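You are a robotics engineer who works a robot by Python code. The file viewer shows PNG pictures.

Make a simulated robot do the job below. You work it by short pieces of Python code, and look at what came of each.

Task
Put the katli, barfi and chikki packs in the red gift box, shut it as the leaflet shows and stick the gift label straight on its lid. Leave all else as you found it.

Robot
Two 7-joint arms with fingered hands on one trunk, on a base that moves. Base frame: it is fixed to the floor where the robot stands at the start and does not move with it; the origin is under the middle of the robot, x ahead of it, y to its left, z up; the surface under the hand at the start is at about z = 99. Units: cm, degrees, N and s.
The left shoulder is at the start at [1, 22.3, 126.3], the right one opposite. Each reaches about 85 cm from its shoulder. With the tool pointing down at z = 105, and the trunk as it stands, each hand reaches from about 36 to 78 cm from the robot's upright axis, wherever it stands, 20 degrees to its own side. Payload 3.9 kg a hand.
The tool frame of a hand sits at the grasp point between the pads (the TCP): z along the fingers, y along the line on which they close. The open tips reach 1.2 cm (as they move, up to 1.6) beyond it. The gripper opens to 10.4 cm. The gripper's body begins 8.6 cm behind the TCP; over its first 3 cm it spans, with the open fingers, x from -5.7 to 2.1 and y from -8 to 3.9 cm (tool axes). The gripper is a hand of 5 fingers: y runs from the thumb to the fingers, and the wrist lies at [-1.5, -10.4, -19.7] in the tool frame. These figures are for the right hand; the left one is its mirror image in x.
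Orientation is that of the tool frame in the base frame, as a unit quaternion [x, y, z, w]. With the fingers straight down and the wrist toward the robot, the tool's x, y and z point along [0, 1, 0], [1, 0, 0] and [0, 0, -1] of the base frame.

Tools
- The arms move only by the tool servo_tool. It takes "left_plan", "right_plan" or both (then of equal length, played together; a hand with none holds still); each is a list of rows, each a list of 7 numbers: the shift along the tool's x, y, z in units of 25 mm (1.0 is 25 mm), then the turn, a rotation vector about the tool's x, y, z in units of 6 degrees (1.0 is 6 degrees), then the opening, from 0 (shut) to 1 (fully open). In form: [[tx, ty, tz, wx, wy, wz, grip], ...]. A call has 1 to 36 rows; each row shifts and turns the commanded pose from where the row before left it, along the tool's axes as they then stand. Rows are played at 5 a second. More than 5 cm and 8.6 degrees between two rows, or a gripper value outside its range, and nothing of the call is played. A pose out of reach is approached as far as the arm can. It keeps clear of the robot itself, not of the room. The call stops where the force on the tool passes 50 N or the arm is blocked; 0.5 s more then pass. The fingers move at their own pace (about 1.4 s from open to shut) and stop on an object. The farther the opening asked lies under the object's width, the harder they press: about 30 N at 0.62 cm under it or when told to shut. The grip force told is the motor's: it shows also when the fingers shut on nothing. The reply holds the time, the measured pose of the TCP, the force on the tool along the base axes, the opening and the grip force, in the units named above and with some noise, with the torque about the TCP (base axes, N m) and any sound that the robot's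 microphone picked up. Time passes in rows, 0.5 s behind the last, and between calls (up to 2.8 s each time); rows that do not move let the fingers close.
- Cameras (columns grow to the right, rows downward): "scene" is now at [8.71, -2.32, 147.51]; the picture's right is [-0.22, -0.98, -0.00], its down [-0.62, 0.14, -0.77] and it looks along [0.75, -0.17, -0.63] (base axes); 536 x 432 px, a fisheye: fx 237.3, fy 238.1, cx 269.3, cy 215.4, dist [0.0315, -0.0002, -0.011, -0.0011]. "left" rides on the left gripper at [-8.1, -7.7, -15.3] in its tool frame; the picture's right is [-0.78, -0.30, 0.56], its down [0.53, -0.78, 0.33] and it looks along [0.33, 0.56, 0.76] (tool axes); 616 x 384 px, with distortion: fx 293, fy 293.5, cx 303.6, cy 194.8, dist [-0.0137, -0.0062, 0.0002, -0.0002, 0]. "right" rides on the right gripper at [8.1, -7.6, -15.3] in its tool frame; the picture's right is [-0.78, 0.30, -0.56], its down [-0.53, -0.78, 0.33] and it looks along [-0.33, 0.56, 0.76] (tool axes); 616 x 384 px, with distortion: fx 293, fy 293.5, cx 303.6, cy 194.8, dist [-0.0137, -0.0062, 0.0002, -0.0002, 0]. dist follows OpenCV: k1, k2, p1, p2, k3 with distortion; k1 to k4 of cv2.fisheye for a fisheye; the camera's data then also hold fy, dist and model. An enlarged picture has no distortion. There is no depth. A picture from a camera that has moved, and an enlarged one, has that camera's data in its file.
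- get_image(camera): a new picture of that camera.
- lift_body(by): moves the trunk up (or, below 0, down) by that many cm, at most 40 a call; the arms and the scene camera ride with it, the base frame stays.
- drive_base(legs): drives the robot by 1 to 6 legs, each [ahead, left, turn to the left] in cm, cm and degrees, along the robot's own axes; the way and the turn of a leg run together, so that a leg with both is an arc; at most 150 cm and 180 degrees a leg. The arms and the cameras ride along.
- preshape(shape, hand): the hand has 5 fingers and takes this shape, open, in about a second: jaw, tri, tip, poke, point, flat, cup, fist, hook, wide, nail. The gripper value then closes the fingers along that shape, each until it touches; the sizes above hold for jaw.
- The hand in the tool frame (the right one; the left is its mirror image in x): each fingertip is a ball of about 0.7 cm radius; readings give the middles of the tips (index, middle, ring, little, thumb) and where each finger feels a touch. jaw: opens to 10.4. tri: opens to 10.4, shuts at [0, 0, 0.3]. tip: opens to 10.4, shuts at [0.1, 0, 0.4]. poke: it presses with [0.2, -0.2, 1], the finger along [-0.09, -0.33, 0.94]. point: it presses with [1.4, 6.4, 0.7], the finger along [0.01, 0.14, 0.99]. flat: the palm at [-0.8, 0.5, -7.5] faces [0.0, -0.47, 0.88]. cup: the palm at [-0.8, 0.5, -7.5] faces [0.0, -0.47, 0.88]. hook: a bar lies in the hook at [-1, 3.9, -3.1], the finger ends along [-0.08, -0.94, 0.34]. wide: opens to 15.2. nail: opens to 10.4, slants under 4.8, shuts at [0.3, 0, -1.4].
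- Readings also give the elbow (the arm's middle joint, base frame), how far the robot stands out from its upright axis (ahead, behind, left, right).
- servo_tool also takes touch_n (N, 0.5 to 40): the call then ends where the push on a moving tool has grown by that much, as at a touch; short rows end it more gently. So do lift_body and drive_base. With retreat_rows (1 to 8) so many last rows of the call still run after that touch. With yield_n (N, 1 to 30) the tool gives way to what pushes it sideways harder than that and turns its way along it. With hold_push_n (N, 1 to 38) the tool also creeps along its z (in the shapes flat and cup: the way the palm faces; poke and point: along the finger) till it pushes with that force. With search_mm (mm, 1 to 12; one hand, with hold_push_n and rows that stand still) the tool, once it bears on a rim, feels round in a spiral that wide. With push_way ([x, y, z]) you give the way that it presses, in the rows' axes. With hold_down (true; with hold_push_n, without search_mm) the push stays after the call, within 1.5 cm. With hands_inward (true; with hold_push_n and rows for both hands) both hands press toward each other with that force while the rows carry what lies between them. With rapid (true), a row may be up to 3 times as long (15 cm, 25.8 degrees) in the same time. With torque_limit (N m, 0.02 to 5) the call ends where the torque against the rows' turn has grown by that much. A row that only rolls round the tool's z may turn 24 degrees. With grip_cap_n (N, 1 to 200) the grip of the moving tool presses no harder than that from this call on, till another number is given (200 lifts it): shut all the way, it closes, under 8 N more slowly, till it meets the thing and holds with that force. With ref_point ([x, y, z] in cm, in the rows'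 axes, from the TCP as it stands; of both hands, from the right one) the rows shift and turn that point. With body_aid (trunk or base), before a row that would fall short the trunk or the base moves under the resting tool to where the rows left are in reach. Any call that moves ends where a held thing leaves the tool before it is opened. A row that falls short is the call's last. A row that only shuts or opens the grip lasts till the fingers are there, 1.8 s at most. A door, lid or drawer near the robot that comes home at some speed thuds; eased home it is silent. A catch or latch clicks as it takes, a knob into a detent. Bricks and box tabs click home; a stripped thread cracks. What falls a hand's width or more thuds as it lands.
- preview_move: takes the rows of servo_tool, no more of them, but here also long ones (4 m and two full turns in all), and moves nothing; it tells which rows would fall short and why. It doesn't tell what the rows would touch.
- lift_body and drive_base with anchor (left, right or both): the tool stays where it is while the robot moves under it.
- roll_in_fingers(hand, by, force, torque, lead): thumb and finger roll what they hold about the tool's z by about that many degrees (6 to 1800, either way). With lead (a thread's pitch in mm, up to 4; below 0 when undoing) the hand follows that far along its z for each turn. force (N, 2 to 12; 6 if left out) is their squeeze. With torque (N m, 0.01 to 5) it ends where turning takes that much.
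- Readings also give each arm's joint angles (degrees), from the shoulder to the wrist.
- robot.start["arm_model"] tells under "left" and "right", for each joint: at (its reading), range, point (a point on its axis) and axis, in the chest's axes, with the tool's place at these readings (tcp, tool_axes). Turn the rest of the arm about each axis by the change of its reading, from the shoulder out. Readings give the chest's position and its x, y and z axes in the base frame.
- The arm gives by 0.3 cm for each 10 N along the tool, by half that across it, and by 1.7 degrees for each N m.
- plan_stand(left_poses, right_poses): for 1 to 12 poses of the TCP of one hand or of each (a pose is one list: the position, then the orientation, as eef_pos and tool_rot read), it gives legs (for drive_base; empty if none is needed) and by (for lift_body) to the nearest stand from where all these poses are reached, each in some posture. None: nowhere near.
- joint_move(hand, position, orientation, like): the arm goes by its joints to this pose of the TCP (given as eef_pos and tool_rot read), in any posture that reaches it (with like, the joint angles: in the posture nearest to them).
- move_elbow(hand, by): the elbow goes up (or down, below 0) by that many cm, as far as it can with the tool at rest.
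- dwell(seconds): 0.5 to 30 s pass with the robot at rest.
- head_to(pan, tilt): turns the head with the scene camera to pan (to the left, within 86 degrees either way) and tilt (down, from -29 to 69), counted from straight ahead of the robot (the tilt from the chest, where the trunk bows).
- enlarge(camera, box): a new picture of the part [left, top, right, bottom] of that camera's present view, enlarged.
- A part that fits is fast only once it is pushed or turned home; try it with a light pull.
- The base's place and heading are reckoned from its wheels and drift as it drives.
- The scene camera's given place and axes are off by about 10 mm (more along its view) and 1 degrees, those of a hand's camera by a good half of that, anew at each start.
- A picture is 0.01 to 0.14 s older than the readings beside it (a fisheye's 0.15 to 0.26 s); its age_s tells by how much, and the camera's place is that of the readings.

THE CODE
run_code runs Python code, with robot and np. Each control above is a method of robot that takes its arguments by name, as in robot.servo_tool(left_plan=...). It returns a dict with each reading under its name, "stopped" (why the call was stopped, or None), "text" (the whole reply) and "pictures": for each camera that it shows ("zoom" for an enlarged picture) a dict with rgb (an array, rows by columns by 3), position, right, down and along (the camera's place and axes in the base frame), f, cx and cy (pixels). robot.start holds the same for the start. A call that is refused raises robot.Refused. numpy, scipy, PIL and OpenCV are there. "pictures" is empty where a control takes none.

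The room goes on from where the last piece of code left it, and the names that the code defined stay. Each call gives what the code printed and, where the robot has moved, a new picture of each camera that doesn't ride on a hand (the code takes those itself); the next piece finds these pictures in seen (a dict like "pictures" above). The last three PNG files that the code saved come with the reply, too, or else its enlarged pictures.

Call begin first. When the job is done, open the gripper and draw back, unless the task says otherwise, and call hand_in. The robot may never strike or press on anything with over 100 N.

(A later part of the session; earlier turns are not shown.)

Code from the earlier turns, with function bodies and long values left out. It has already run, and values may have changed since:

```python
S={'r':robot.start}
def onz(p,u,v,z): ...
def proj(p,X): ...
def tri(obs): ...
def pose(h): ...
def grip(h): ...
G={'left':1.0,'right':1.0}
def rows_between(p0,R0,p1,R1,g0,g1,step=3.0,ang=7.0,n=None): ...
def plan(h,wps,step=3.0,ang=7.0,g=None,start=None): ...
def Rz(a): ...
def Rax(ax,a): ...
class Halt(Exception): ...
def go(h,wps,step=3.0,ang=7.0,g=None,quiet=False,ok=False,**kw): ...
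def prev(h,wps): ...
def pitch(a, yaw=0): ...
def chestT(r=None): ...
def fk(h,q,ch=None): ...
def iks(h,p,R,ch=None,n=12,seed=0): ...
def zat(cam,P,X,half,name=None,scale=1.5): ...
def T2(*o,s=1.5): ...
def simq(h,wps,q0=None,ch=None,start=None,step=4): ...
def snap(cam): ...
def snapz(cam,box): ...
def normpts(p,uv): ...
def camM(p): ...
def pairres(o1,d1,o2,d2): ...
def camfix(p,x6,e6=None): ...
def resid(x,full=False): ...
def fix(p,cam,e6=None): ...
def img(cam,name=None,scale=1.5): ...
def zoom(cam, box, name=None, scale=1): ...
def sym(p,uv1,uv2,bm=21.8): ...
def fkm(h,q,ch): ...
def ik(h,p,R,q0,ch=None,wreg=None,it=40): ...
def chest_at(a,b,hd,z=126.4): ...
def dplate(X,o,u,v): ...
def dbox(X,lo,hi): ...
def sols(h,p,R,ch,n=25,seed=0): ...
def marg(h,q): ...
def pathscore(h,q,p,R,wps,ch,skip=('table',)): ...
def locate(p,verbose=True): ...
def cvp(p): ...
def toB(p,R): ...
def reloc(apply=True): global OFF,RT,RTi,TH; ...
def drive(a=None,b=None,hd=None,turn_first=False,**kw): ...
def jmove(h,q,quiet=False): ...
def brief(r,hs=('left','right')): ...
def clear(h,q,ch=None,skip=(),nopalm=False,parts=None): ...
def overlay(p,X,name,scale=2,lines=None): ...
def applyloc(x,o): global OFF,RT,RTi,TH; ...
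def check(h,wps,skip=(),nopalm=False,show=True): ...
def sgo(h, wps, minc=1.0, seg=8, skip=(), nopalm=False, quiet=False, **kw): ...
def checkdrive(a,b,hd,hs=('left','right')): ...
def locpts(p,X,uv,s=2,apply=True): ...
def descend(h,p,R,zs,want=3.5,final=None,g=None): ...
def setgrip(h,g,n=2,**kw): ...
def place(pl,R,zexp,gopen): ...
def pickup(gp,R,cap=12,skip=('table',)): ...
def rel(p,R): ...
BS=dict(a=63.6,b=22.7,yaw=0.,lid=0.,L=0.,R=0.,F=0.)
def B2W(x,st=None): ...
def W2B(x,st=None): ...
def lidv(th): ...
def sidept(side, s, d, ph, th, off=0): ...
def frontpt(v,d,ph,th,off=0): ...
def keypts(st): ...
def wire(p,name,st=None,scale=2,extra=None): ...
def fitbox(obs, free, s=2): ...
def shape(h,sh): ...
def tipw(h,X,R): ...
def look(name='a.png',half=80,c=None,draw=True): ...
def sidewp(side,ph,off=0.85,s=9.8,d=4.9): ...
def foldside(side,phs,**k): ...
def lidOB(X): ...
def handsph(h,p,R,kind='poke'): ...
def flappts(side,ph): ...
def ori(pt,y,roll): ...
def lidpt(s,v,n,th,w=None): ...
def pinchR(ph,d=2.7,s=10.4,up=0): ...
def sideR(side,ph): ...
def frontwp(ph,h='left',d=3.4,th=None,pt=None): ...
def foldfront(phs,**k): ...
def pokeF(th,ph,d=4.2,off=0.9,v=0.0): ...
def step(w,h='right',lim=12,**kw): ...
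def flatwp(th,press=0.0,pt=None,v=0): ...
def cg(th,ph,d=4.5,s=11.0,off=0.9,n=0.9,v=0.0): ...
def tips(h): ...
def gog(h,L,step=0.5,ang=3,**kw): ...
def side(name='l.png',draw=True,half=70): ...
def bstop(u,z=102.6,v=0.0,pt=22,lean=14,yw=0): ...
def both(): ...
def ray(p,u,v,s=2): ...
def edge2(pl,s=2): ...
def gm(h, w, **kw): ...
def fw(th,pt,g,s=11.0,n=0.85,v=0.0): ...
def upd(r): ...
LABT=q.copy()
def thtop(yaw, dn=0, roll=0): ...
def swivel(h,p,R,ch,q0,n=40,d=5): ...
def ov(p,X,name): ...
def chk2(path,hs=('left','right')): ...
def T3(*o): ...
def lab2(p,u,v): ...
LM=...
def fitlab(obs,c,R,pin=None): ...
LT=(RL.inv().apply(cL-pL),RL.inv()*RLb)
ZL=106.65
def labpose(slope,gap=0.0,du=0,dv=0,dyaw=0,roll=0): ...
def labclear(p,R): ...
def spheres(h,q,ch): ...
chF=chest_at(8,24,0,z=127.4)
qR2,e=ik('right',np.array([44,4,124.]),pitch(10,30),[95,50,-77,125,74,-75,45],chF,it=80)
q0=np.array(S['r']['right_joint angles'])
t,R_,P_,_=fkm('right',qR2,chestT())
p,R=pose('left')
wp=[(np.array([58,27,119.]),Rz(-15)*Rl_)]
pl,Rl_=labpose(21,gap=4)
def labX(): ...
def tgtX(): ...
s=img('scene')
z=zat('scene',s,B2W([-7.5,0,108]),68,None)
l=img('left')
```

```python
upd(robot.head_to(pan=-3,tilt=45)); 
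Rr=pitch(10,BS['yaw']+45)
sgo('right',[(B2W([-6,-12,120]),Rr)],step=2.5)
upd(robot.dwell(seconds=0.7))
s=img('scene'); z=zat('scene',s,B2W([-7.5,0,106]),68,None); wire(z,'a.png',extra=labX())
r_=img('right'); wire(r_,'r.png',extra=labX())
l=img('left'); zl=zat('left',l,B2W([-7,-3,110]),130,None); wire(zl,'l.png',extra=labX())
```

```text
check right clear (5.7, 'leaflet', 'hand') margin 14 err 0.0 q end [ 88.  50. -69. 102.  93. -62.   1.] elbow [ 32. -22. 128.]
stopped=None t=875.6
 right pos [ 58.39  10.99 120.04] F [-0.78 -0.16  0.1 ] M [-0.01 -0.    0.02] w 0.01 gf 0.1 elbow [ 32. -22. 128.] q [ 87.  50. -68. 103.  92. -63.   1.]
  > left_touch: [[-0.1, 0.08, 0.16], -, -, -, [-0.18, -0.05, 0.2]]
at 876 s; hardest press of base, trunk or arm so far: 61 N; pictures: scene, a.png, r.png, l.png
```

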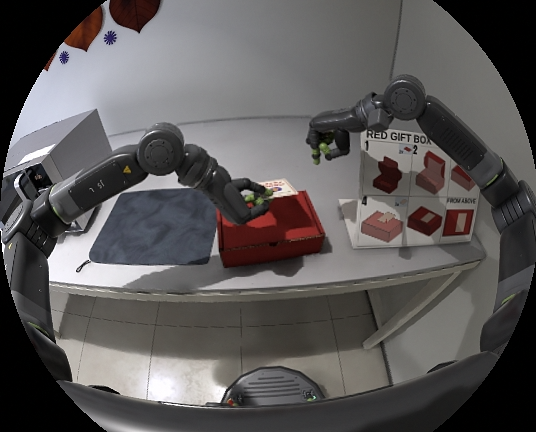

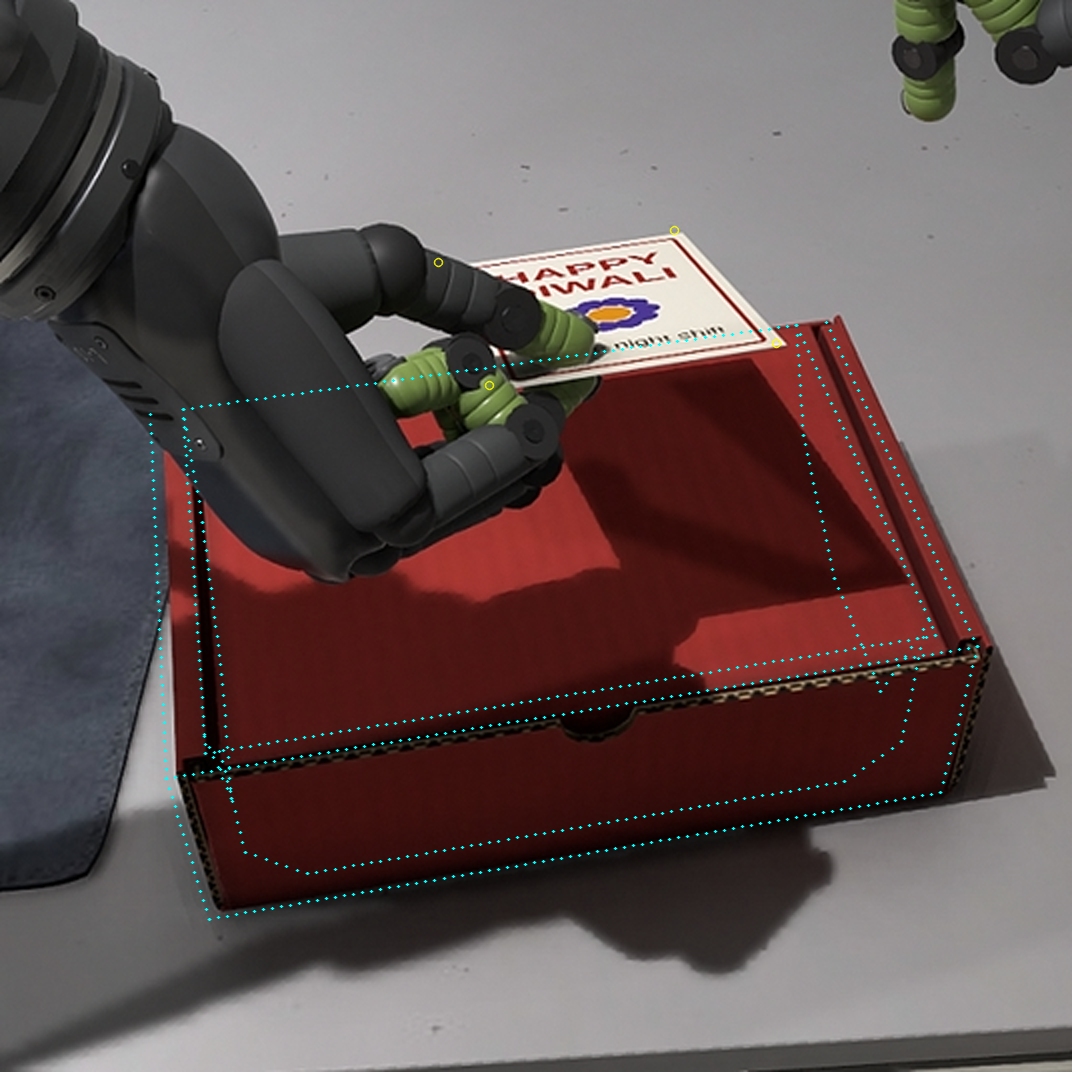

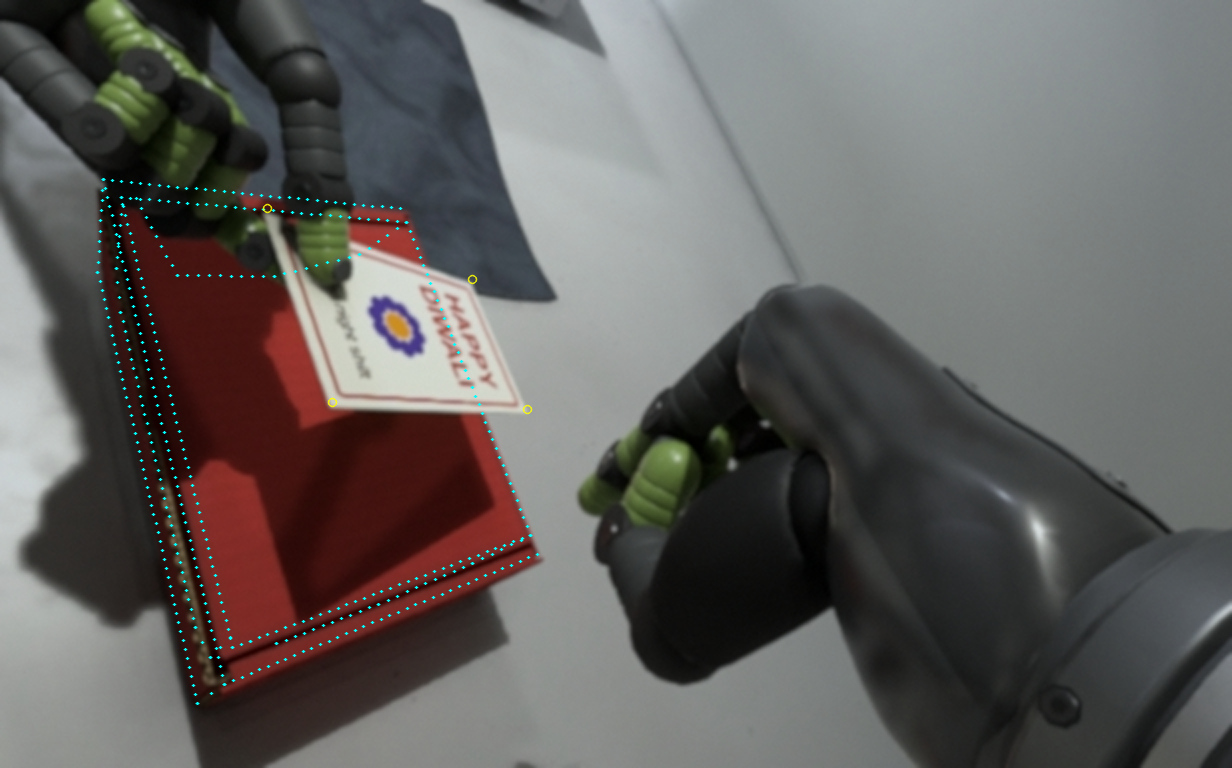

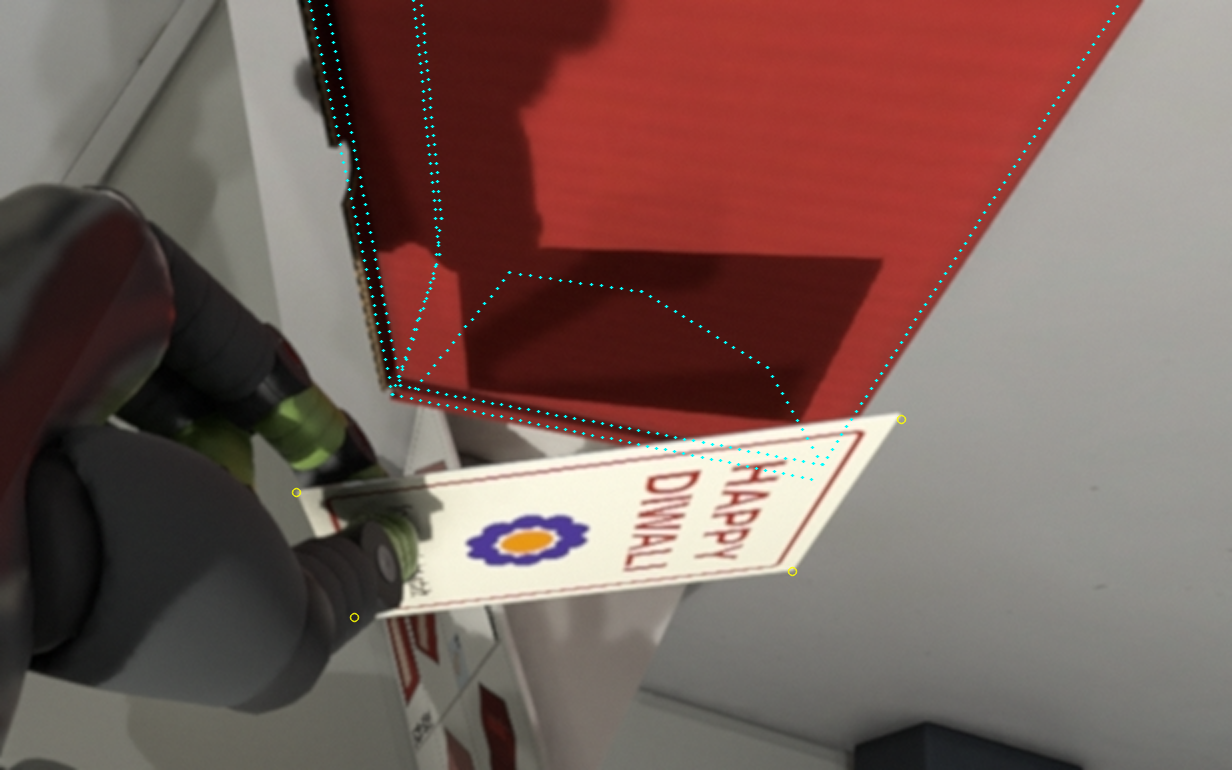

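```python
fitbox([(z,{'FLtop':(178,776),'FLbot':(218,908),'BRtop':(839,316),'FRtop':(992,648),'FRbot':(955,787)}),(r_,{'BRtop':(541,559),'BLtop':(405,210)}),(zl,{'FRtop':(388,397)})],['a','b','yaw'])
pL,RL=pose('left')
cL,RLb=fitlab([(z,{'BR':(683,232),'FR':(787,347),'flower':(608,314)}),(r_,{'FL':(266,213),'FR':(335,409),'BR':(524,414),'BL':(470,284),'flower':(398,326)}),(zl,{'BL':(898,413),'BR':(792,568),'FL':(297,490),'bl':(862,433),'br':(778,563),'flower':(528,541)})],pL+RL.apply(LT[0]),RL*LT[1])
print('pred',pL+RL.apply(LT[0]),(RL*LT[1]).as_euler('ZYX',degrees=True))
LT=(RL.inv().apply(cL-pL),RL.inv()*RLb)
sgo('left',[labpose(21,gap=1.5)],step=1.0,ang=3,skip=('lid','boxwalls'),touch_n=3)
sgo('right',[(B2W([-4,-8,114]),Rr)],step=2.0,skip=('lid','boxwalls'))
upd(robot.dwell(seconds=0.7))
s=img('scene'); z=zat('scene',s,B2W([-7.5,0,106]),68,None); wire(z,'a.png',extra=np.r_[labX(),tgtX()])
r_=img('right'); wire(r_,'r.png',extra=np.r_[labX(),tgtX()])
l=img('left'); zl=zat('left',l,B2W([-8,0,108]),130,None); wire(zl,'l.png',extra=np.r_[labX(),tgtX()])
```

```text
{'a': 63.1, 'b': 23.2, 'yaw': 6.4, 'lid': 90, 'L': 90, 'R': 90, 'F': 90, 'w': 0.1} err cm [0.1  0.17 0.16 0.17 0.19 0.13 0.27 0.23]
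label [ 56.12  20.69 114.77] ypr [ 7.2 21.3 -0.4] err [0.13 0.06 0.13 0.05 0.05 0.04 0.08 0.09 0.03 0.01 0.14 0.02 0.04 0.01 0.01 0.04 0.03 0.05 0.01 0.01 0.06 0.03 0.09 0.01 0.06 0.01 0.09 0.01]
pred [ 56.11  20.85 114.91] [ 6.98 21.04 -0.25]
check left clear (8.9, 'table', 'label') margin 31 err 0.0 q end [ 79.  40. -79. 113. -82.  55.  25.] elbow [ 37.  66. 123.]
stopped=None t=879.2
 left pos [ 51.94  21.79 112.06] F [-0.3   0.45  0.2 ] M [0.01 0.   0.  ] w 0.41 gf 15.4 elbow [ 36.  66. 123.] q [ 79.  40. -78. 113. -82.  56.  25.]
  > left_touch: [[-0.06, -0.03, 0.18], -, -, -, [-0.22, -0.02, 0.18]]
check right clear (5.1, 'leaflet', 'hand') margin 41 err 0.0 q end [ 82.  45. -72. 102.  84. -56.   4.] elbow [ 34. -20. 125.]
stopped=None t=880.5
 right pos [ 60.07  14.76 113.87] F [ 0.33 -0.13  0.1 ] M [-0.03  0.   -0.02] w 0.01 gf 0.0 elbow [ 34. -20. 125.] q [ 81.  44. -71. 102.  83. -57.   4.]
  > left_touch: [[-0.05, -0.03, 0.18], -, -, -, [-0.04, 0.01, 0.16]]
at 881 s; hardest press of base, trunk or arm so far: 61 N; pictures: scene, a.png, r.png, l.png
```

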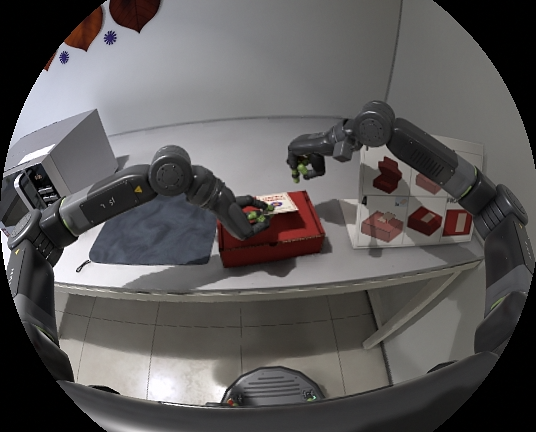

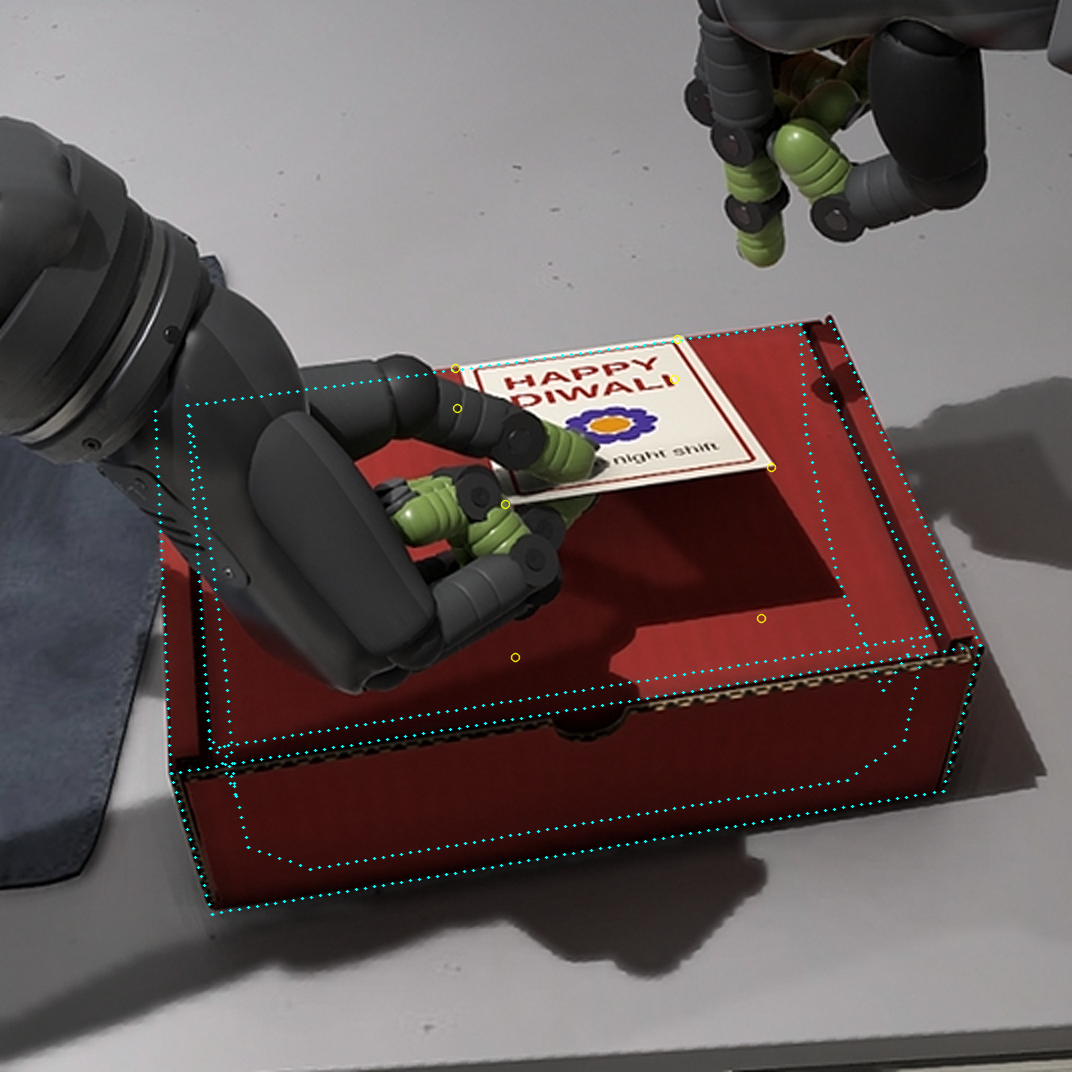

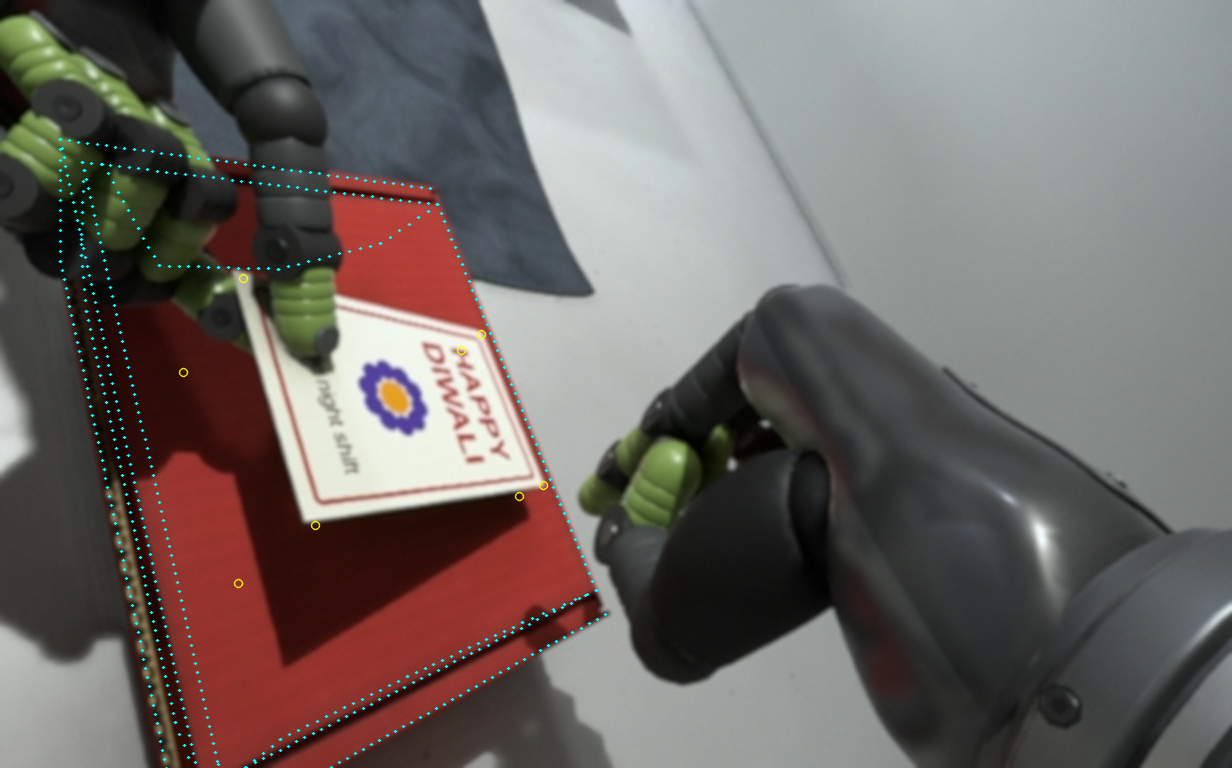

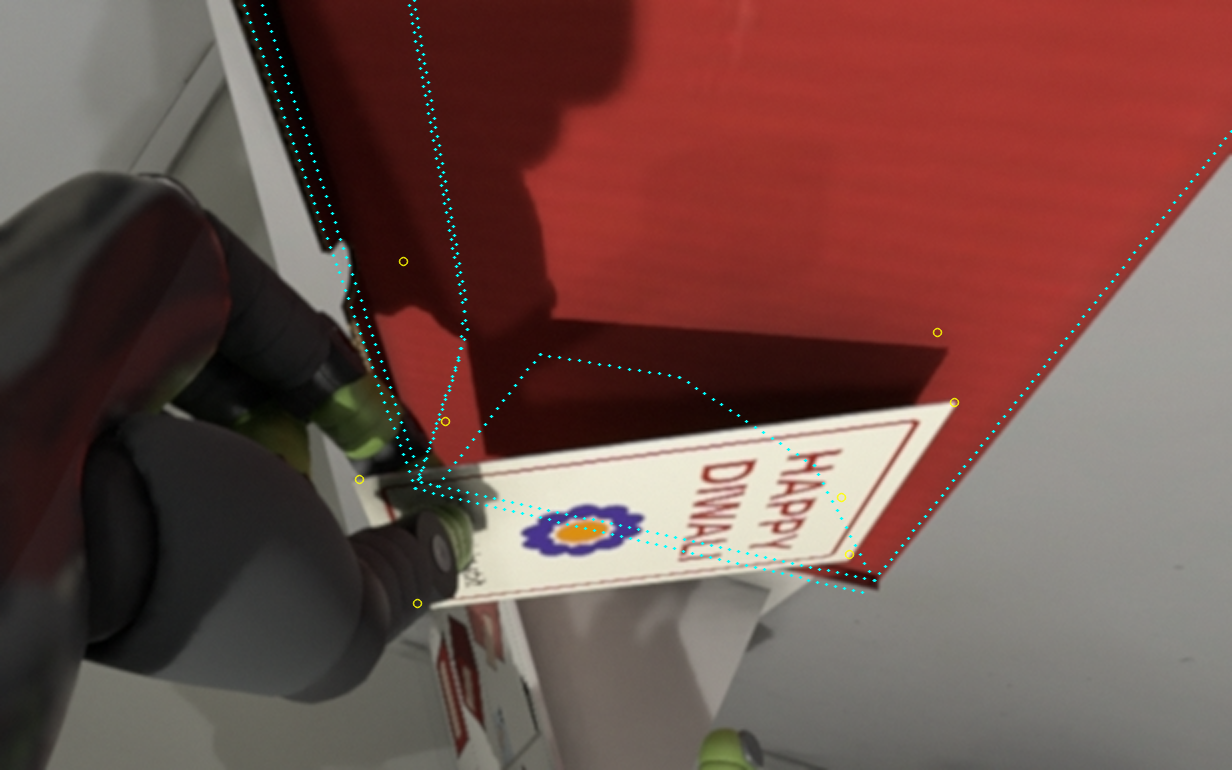

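```python
for gap in (0.9,0.5,0.2):
    step(labpose(21,gap=gap),h='left',lim=3)
upd(robot.dwell(seconds=0.5))
s=img('scene'); z=zat('scene',s,B2W([-7.5,-2,106]),58,'a.png',2)
r_=img('right'); zr=zat('right',r_,B2W([-7,-2,107]),150,'r.png',2)
l=img('left'); zl=zat('left',l,B2W([-8,0,108]),130,'l.png',2)
print(W2B(labX()).round(2))
```

```text
F [-0.29  0.26 -0.11] M [ 0.01  0.01 -0.01] [[-0.05, -0.06, 0.22], None, None, None, [-0.09, -0.01, 0.15]] []
F [-0.05 -0.35 -0.28] M [-0.03 -0.03 -0.04] [[-0.15, 0.07, 0.21], None, None, None, [-0.13, 0.01, 0.22]] []
F [-0.18  0.04  0.14] M [ 0.   -0.01  0.01] [[-0.12, 0.05, 0.23], None, None, None, [-0.03, -0.01, 0.2]] []
[[-12.44   1.72 111.05]
 [-12.45  -5.88 111.08]
 [ -1.91  -5.92 107.  ]
 [ -1.89   1.68 106.98]]
at 885 s; hardest press of base, trunk or arm so far: 61 N; pictures: scene, a.png, r.png, l.png
```

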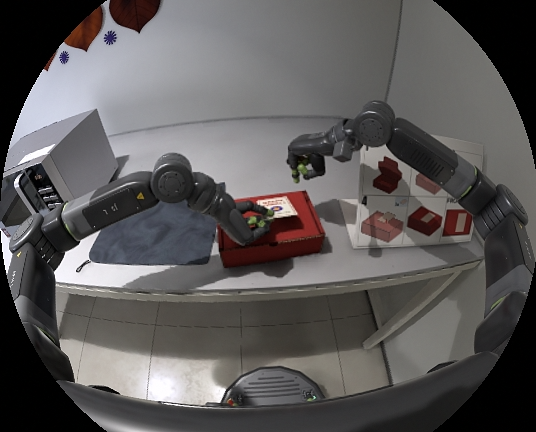

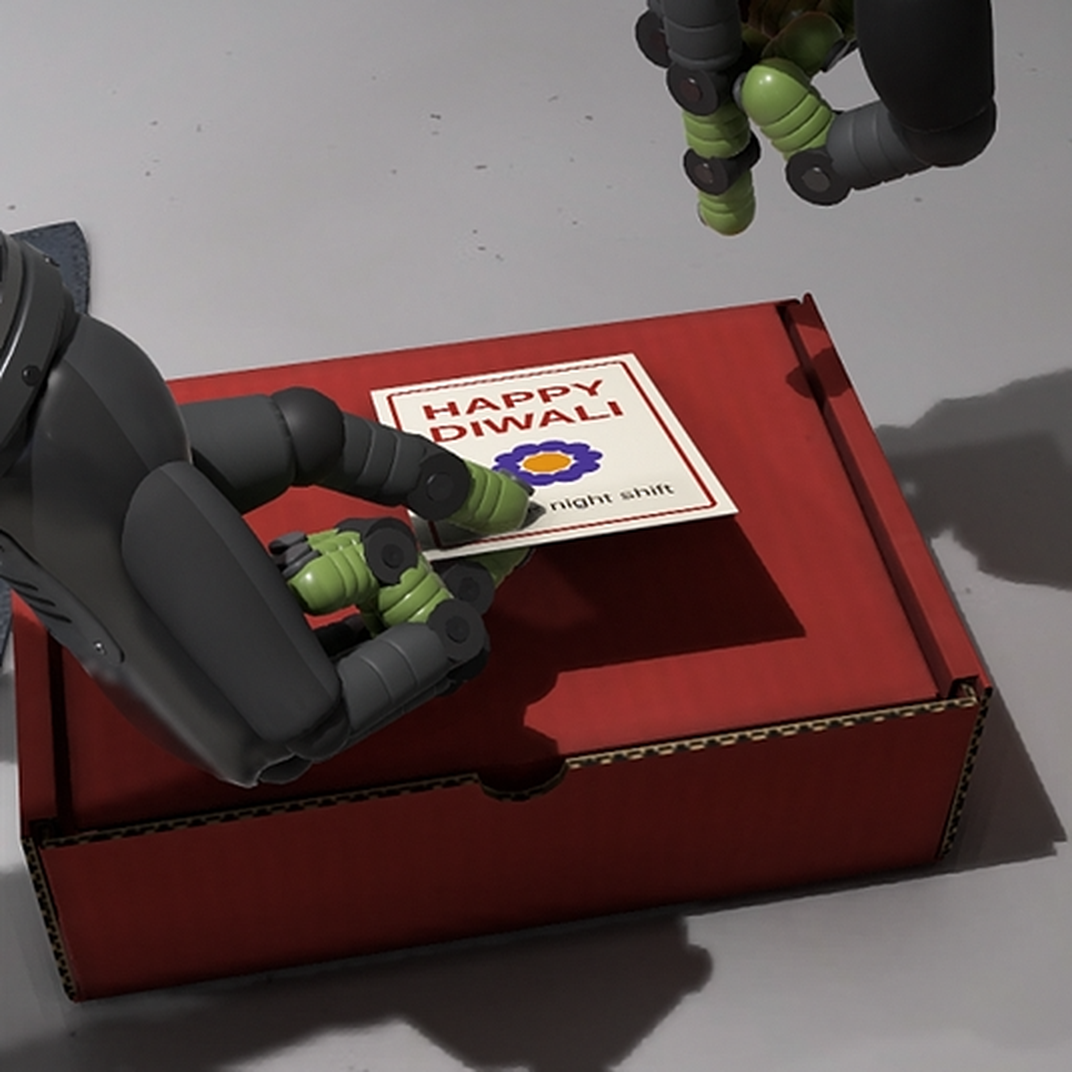

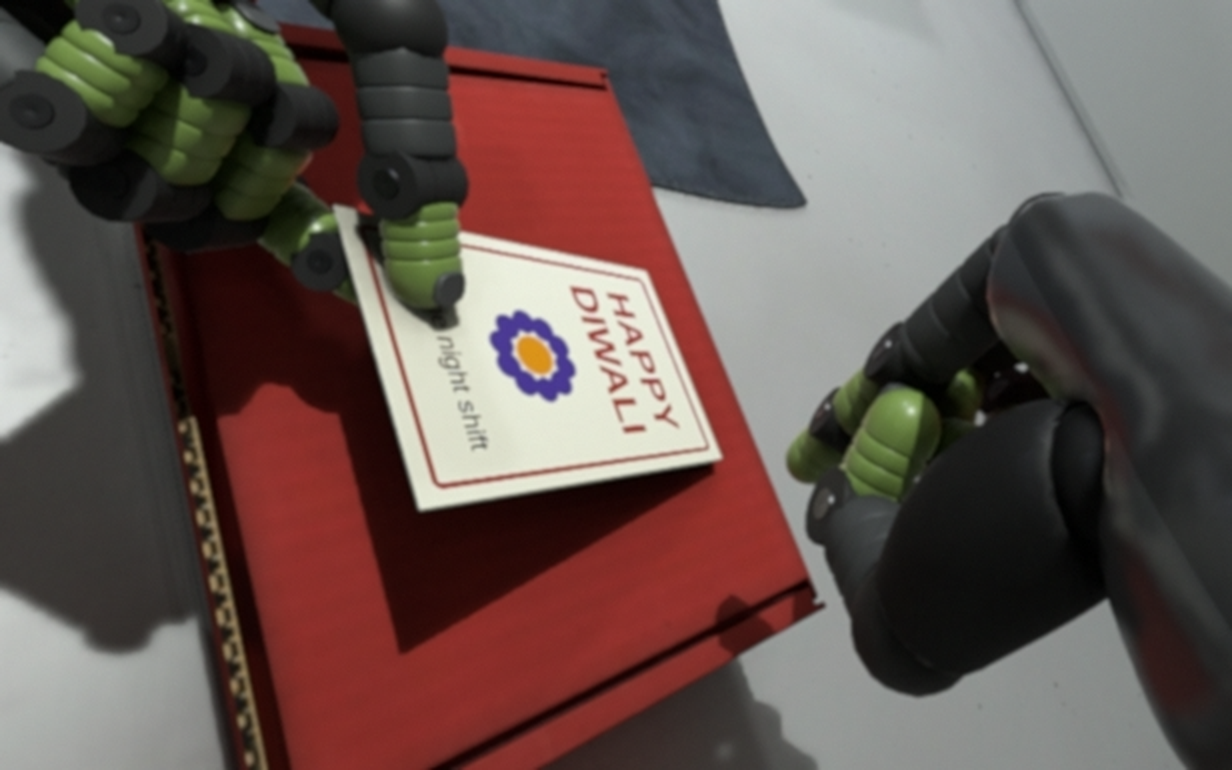

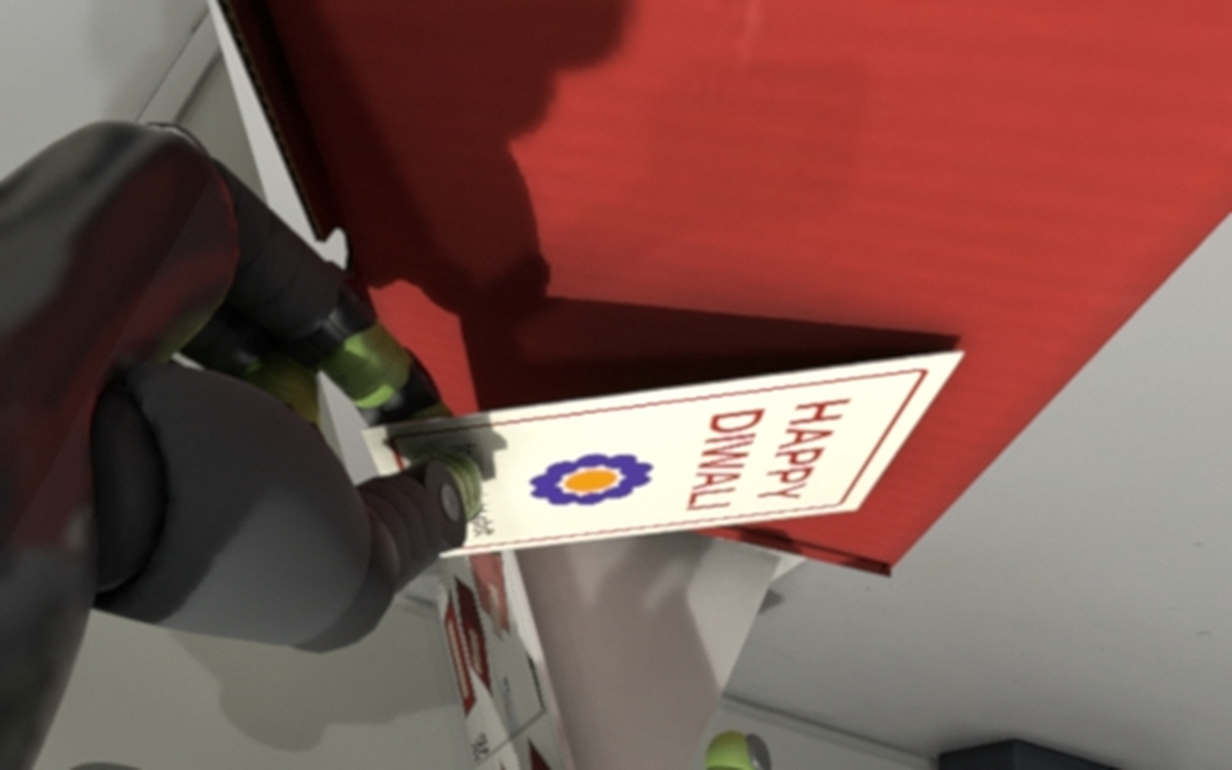

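```python
def bz(p,u,v,zz): return W2B(onz(p,(u+0.5)/2-0.5,(v+0.5)/2-0.5,zz))[:2]
def refine(p,A,B,w=5,n=25,s=2):
    # sub-pixel edge between two points (coordinates of the 2x picture)
    from scipy.ndimage import map_coordinates,gaussian_filter
    im=np.asarray(p['rgb']).astype(float); g=gaussian_filter(im[...,1]+im[...,2],0.6)
    A=(np.array(A,float)+0.5)/s-0.5;B=(np.array(B,float)+0.5)/s-0.5; d=(B-A)/np.linalg.norm(B-A); nn=np.array([-d[1],d[0]]); out=[]
    for t in np.linspace(0.08,0.92,n):
        c=A+(B-A)*t; o=np.arange(-w/2,w/2,0.05); pr=map_coordinates(g,(c[None]+o[:,None]*nn).T[::-1],order=3); gr=np.abs(np.gradient(pr)); out.append(c+o[gr.argmax()]*nn)
    return np.array(out)
def line(p,A,B,zz,**k):
    P=np.array([W2B(onz(p,u,v,zz))[:2] for u,v in refine(p,A,B,**k)]); c=P.mean(0); d=np.linalg.svd(P-c)[2][0]
    a=(np.degrees(np.arctan2(d[1],d[0]))+45)%90-45
    return c.round(2).tolist(),round(a,2),round(float(np.std((P-c)@[-d[1],d[0]])),3)
print('scene far',line(z,(372,391),(634,354),107.05),'back',line(z,(190,378),(770,302),106.7))
print('right far',line(zr,(647,270),(722,459),107.05),'back',line(zr,(655,190),(780,510),106.7))
print('left far',line(zl,(963,352),(856,511),107.05),'back',line(zl,(1225,220),(895,566),106.7))
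print(bz(z,372,391,107.05),bz(z,634,354,107.05),bz(z,810,294,106.7),bz(z,20,840,106.5),bz(z,993,688,106.5))
print(bz(zr,647,270,107.05),bz(zr,722,459,107.05),bz(zr,824,606,106.7),bz(zr,607,69,106.7))
```

```text
scene far ([-1.87, -2.23], np.float64(0.81), 0.007) back ([0.06, -1.95], np.float64(-0.24), 0.007)
right far ([-1.88, -2.18], np.float64(0.46), 0.002) back ([0.05, -1.65], np.float64(-0.17), 0.003)
left far ([-1.81, -1.63], np.float64(0.14), 0.001) back ([0.2, -0.13], np.float64(-0.31), 0.002)
[-1.94  1.57] [-1.87 -6.07] [  0.12 -11.97] [-15.26  12.01] [-15.32 -12.02]
[-1.88  1.77] [-1.89 -5.93] [  0.12 -11.95] [ 0.36 11.98]
at 885 s; hardest press of base, trunk or arm so far: 61 N; pictures: none, as the robot has not moved
```

```python
step(labpose(20.5,gap=0.15,dyaw=-0.6,dv=0.05,du=-0.05),h='left',lim=3)
step(labpose(20.5,gap=-0.15,dyaw=-0.6,dv=0.05,du=-0.05),h='left',lim=3)
pL,RL=pose('left'); Rlab=RL*LT[1]; clab=pL+RL.apply(LT[0])
X=clab+Rlab.apply([4.6,0,0.75]); print(W2B(X))
sgo('right',[tipw('right',X+[0,0,3.5],Rr),tipw('right',X+[0,0,1.0],Rr)],step=1.5,skip=('lid','boxwalls'))
upd(robot.dwell(seconds=0.5))
s=img('scene'); z=zat('scene',s,B2W([-7.5,-2,106]),58,'a.png',2)
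l=img('left'); zl=zat('left',l,B2W([-8,0,108]),130,None); overlay(zl,np.r_[labX(),tips('right')[:1],[X]],'l.png')
```

```text
F [ 0.59  0.12 -0.55] M [ 0.   -0.01 -0.01] [[-0.14, 0.01, 0.22], None, None, None, [-0.09, 0.02, 0.28]] []
F [ 0.32 -0.15 -0.03] M [-0.02 -0.01 -0.01] [[-0.07, -0.05, 0.14], None, None, None, [-0.1, 0.05, 0.18]] []
[ -2.67  -1.95 107.67]
check right clear (6.4, 'leaflet', 'hand') margin 43 err 0.0 q end [ 77.  36. -76.  99.  73. -52.  11.] elbow [ 37. -16. 123.]
stopped=None t=890.3
 right pos [ 60.65  20.38 108.99] F [ 1.47 -0.2  -0.9 ] M [ 0.01 -0.01  0.01] w 0.01 gf 0.1 elbow [ 36. -17. 123.] q [ 80.  37. -77. 100.  74. -52.  11.]
  > left_touch: [[-0.1, -0.07, 0.16], -, -, -, [-0.06, 0.0, 0.15]]
at 891 s; hardest press of base, trunk or arm so far: 61 N; pictures: scene, a.png, l.png
```

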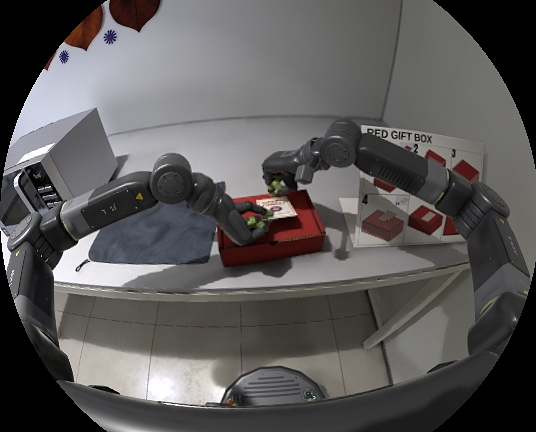

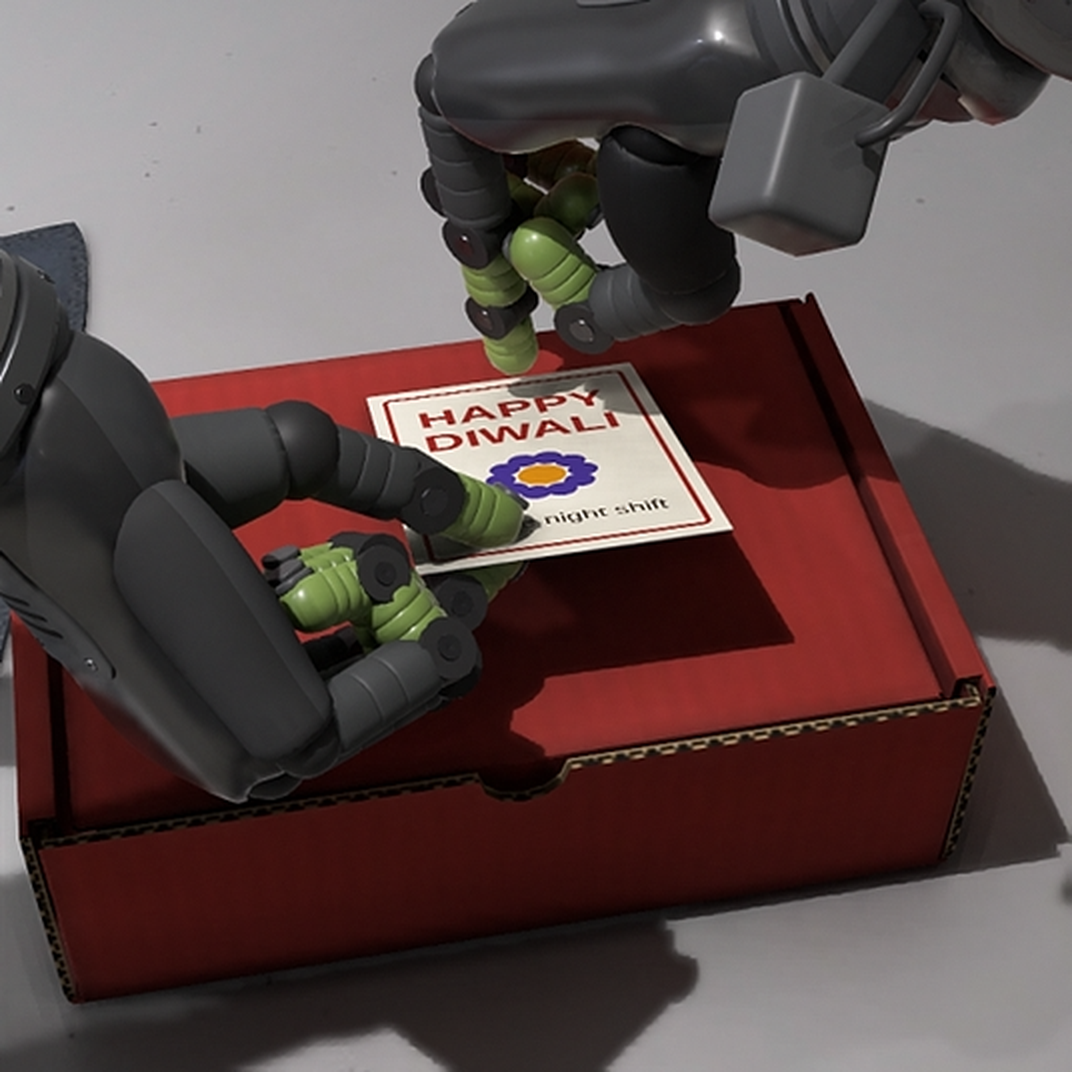

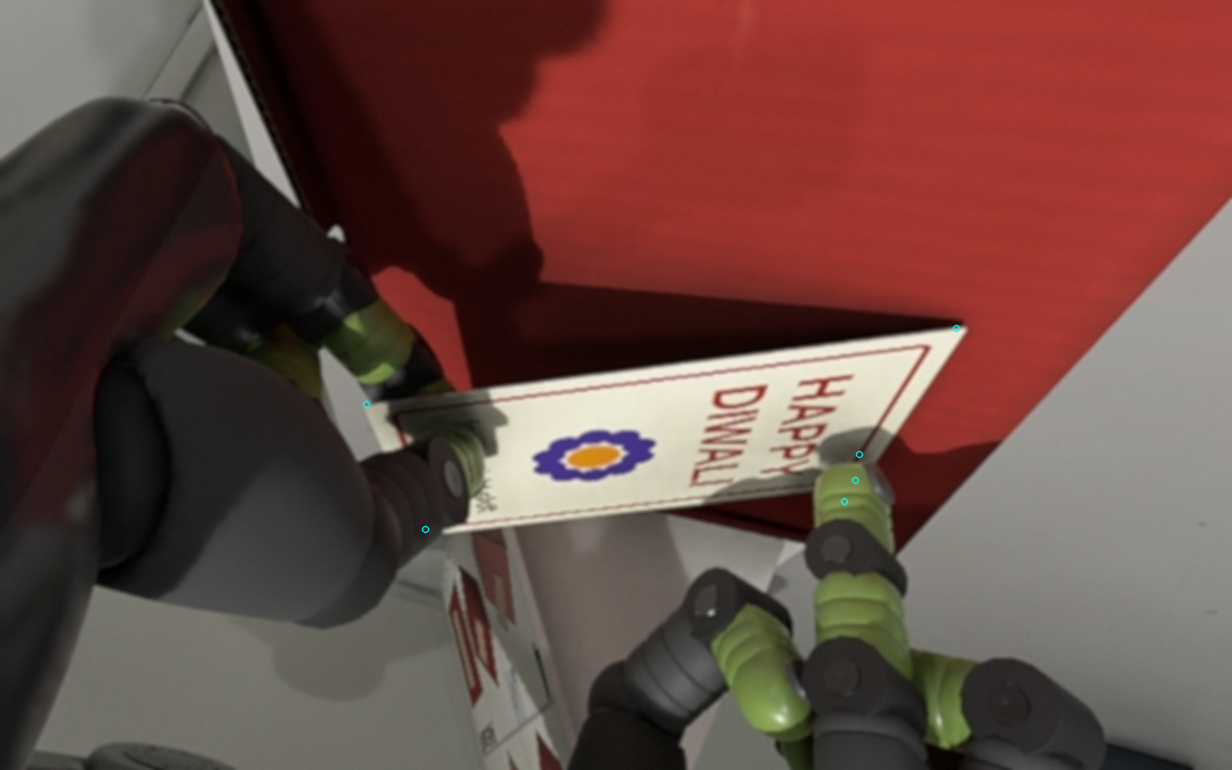

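```python
go('right',[tipw('right',X+[-0.15,0,0.3],Rr)],step=0.4,quiet=True)
r=upd(robot.servo_tool(right_plan=[[0,0,0,0,0,0,G['right']]]*10,hold_push_n=2.0,hold_down=True)); brief(r)
print(W2B(tips('right')[0]))
upd(robot.dwell(seconds=0.5)); brief(S['r'],())
s=img('scene'); z=zat('scene',s,B2W([-7.5,-2,106]),58,'a.png',2)
l=img('left'); zl=zat('left',l,B2W([-8,0,108]),130,None); overlay(zl,np.r_[labX(),tips('right')[:1]],'l.png')
```

```text
stopped=None t=893.7
 left pos [ 51.66  22.02 110.32] F [-0.69  0.37 -0.9 ] M [ 0.   -0.02 -0.01] w 0.34 gf 15.7 elbow [ 36.  66. 123.] q [ 78.  41. -80. 114. -84.  54.  24.]
 right pos [ 60.18  20.4  107.95] F [-0.66 -0.24  2.  ] M [ 0.02 -0.01  0.01] w 0.01 gf 0.1 elbow [ 36. -16. 122.] q [ 78.  37. -77. 100.  74. -51.  12.]
  > left_mean force: [-0.01, 0.03, 0.0]
  > left_touch: [[-0.15, -0.01, 0.26], -, -, -, [-0.2, -0.14, 0.11]]
  > right_mean force: [-0.16, 0.11, 1.08]
  > right_still pressing with: 2
  > right_touch: [[0.36, 0.22, 1.02], -, -, -, -]
[ -3.24  -2.18 107.63]
stopped=None t=894.2
  > left_mean force: [-0.13, -0.15, -0.54]
  > left_touch: [[-0.12, -0.03, 0.22], -, -, -, [-0.24, -0.13, 0.18]]
  > right_mean force: [0.01, 0.31, 2.36]
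  > right_still pressing with: 2
  > right_touch: [[0.44, 0.18, 1.06], -, -, -, -]
at 894 s; hardest press of base, trunk or arm so far: 61 N; pictures: scene, a.png, l.png
```

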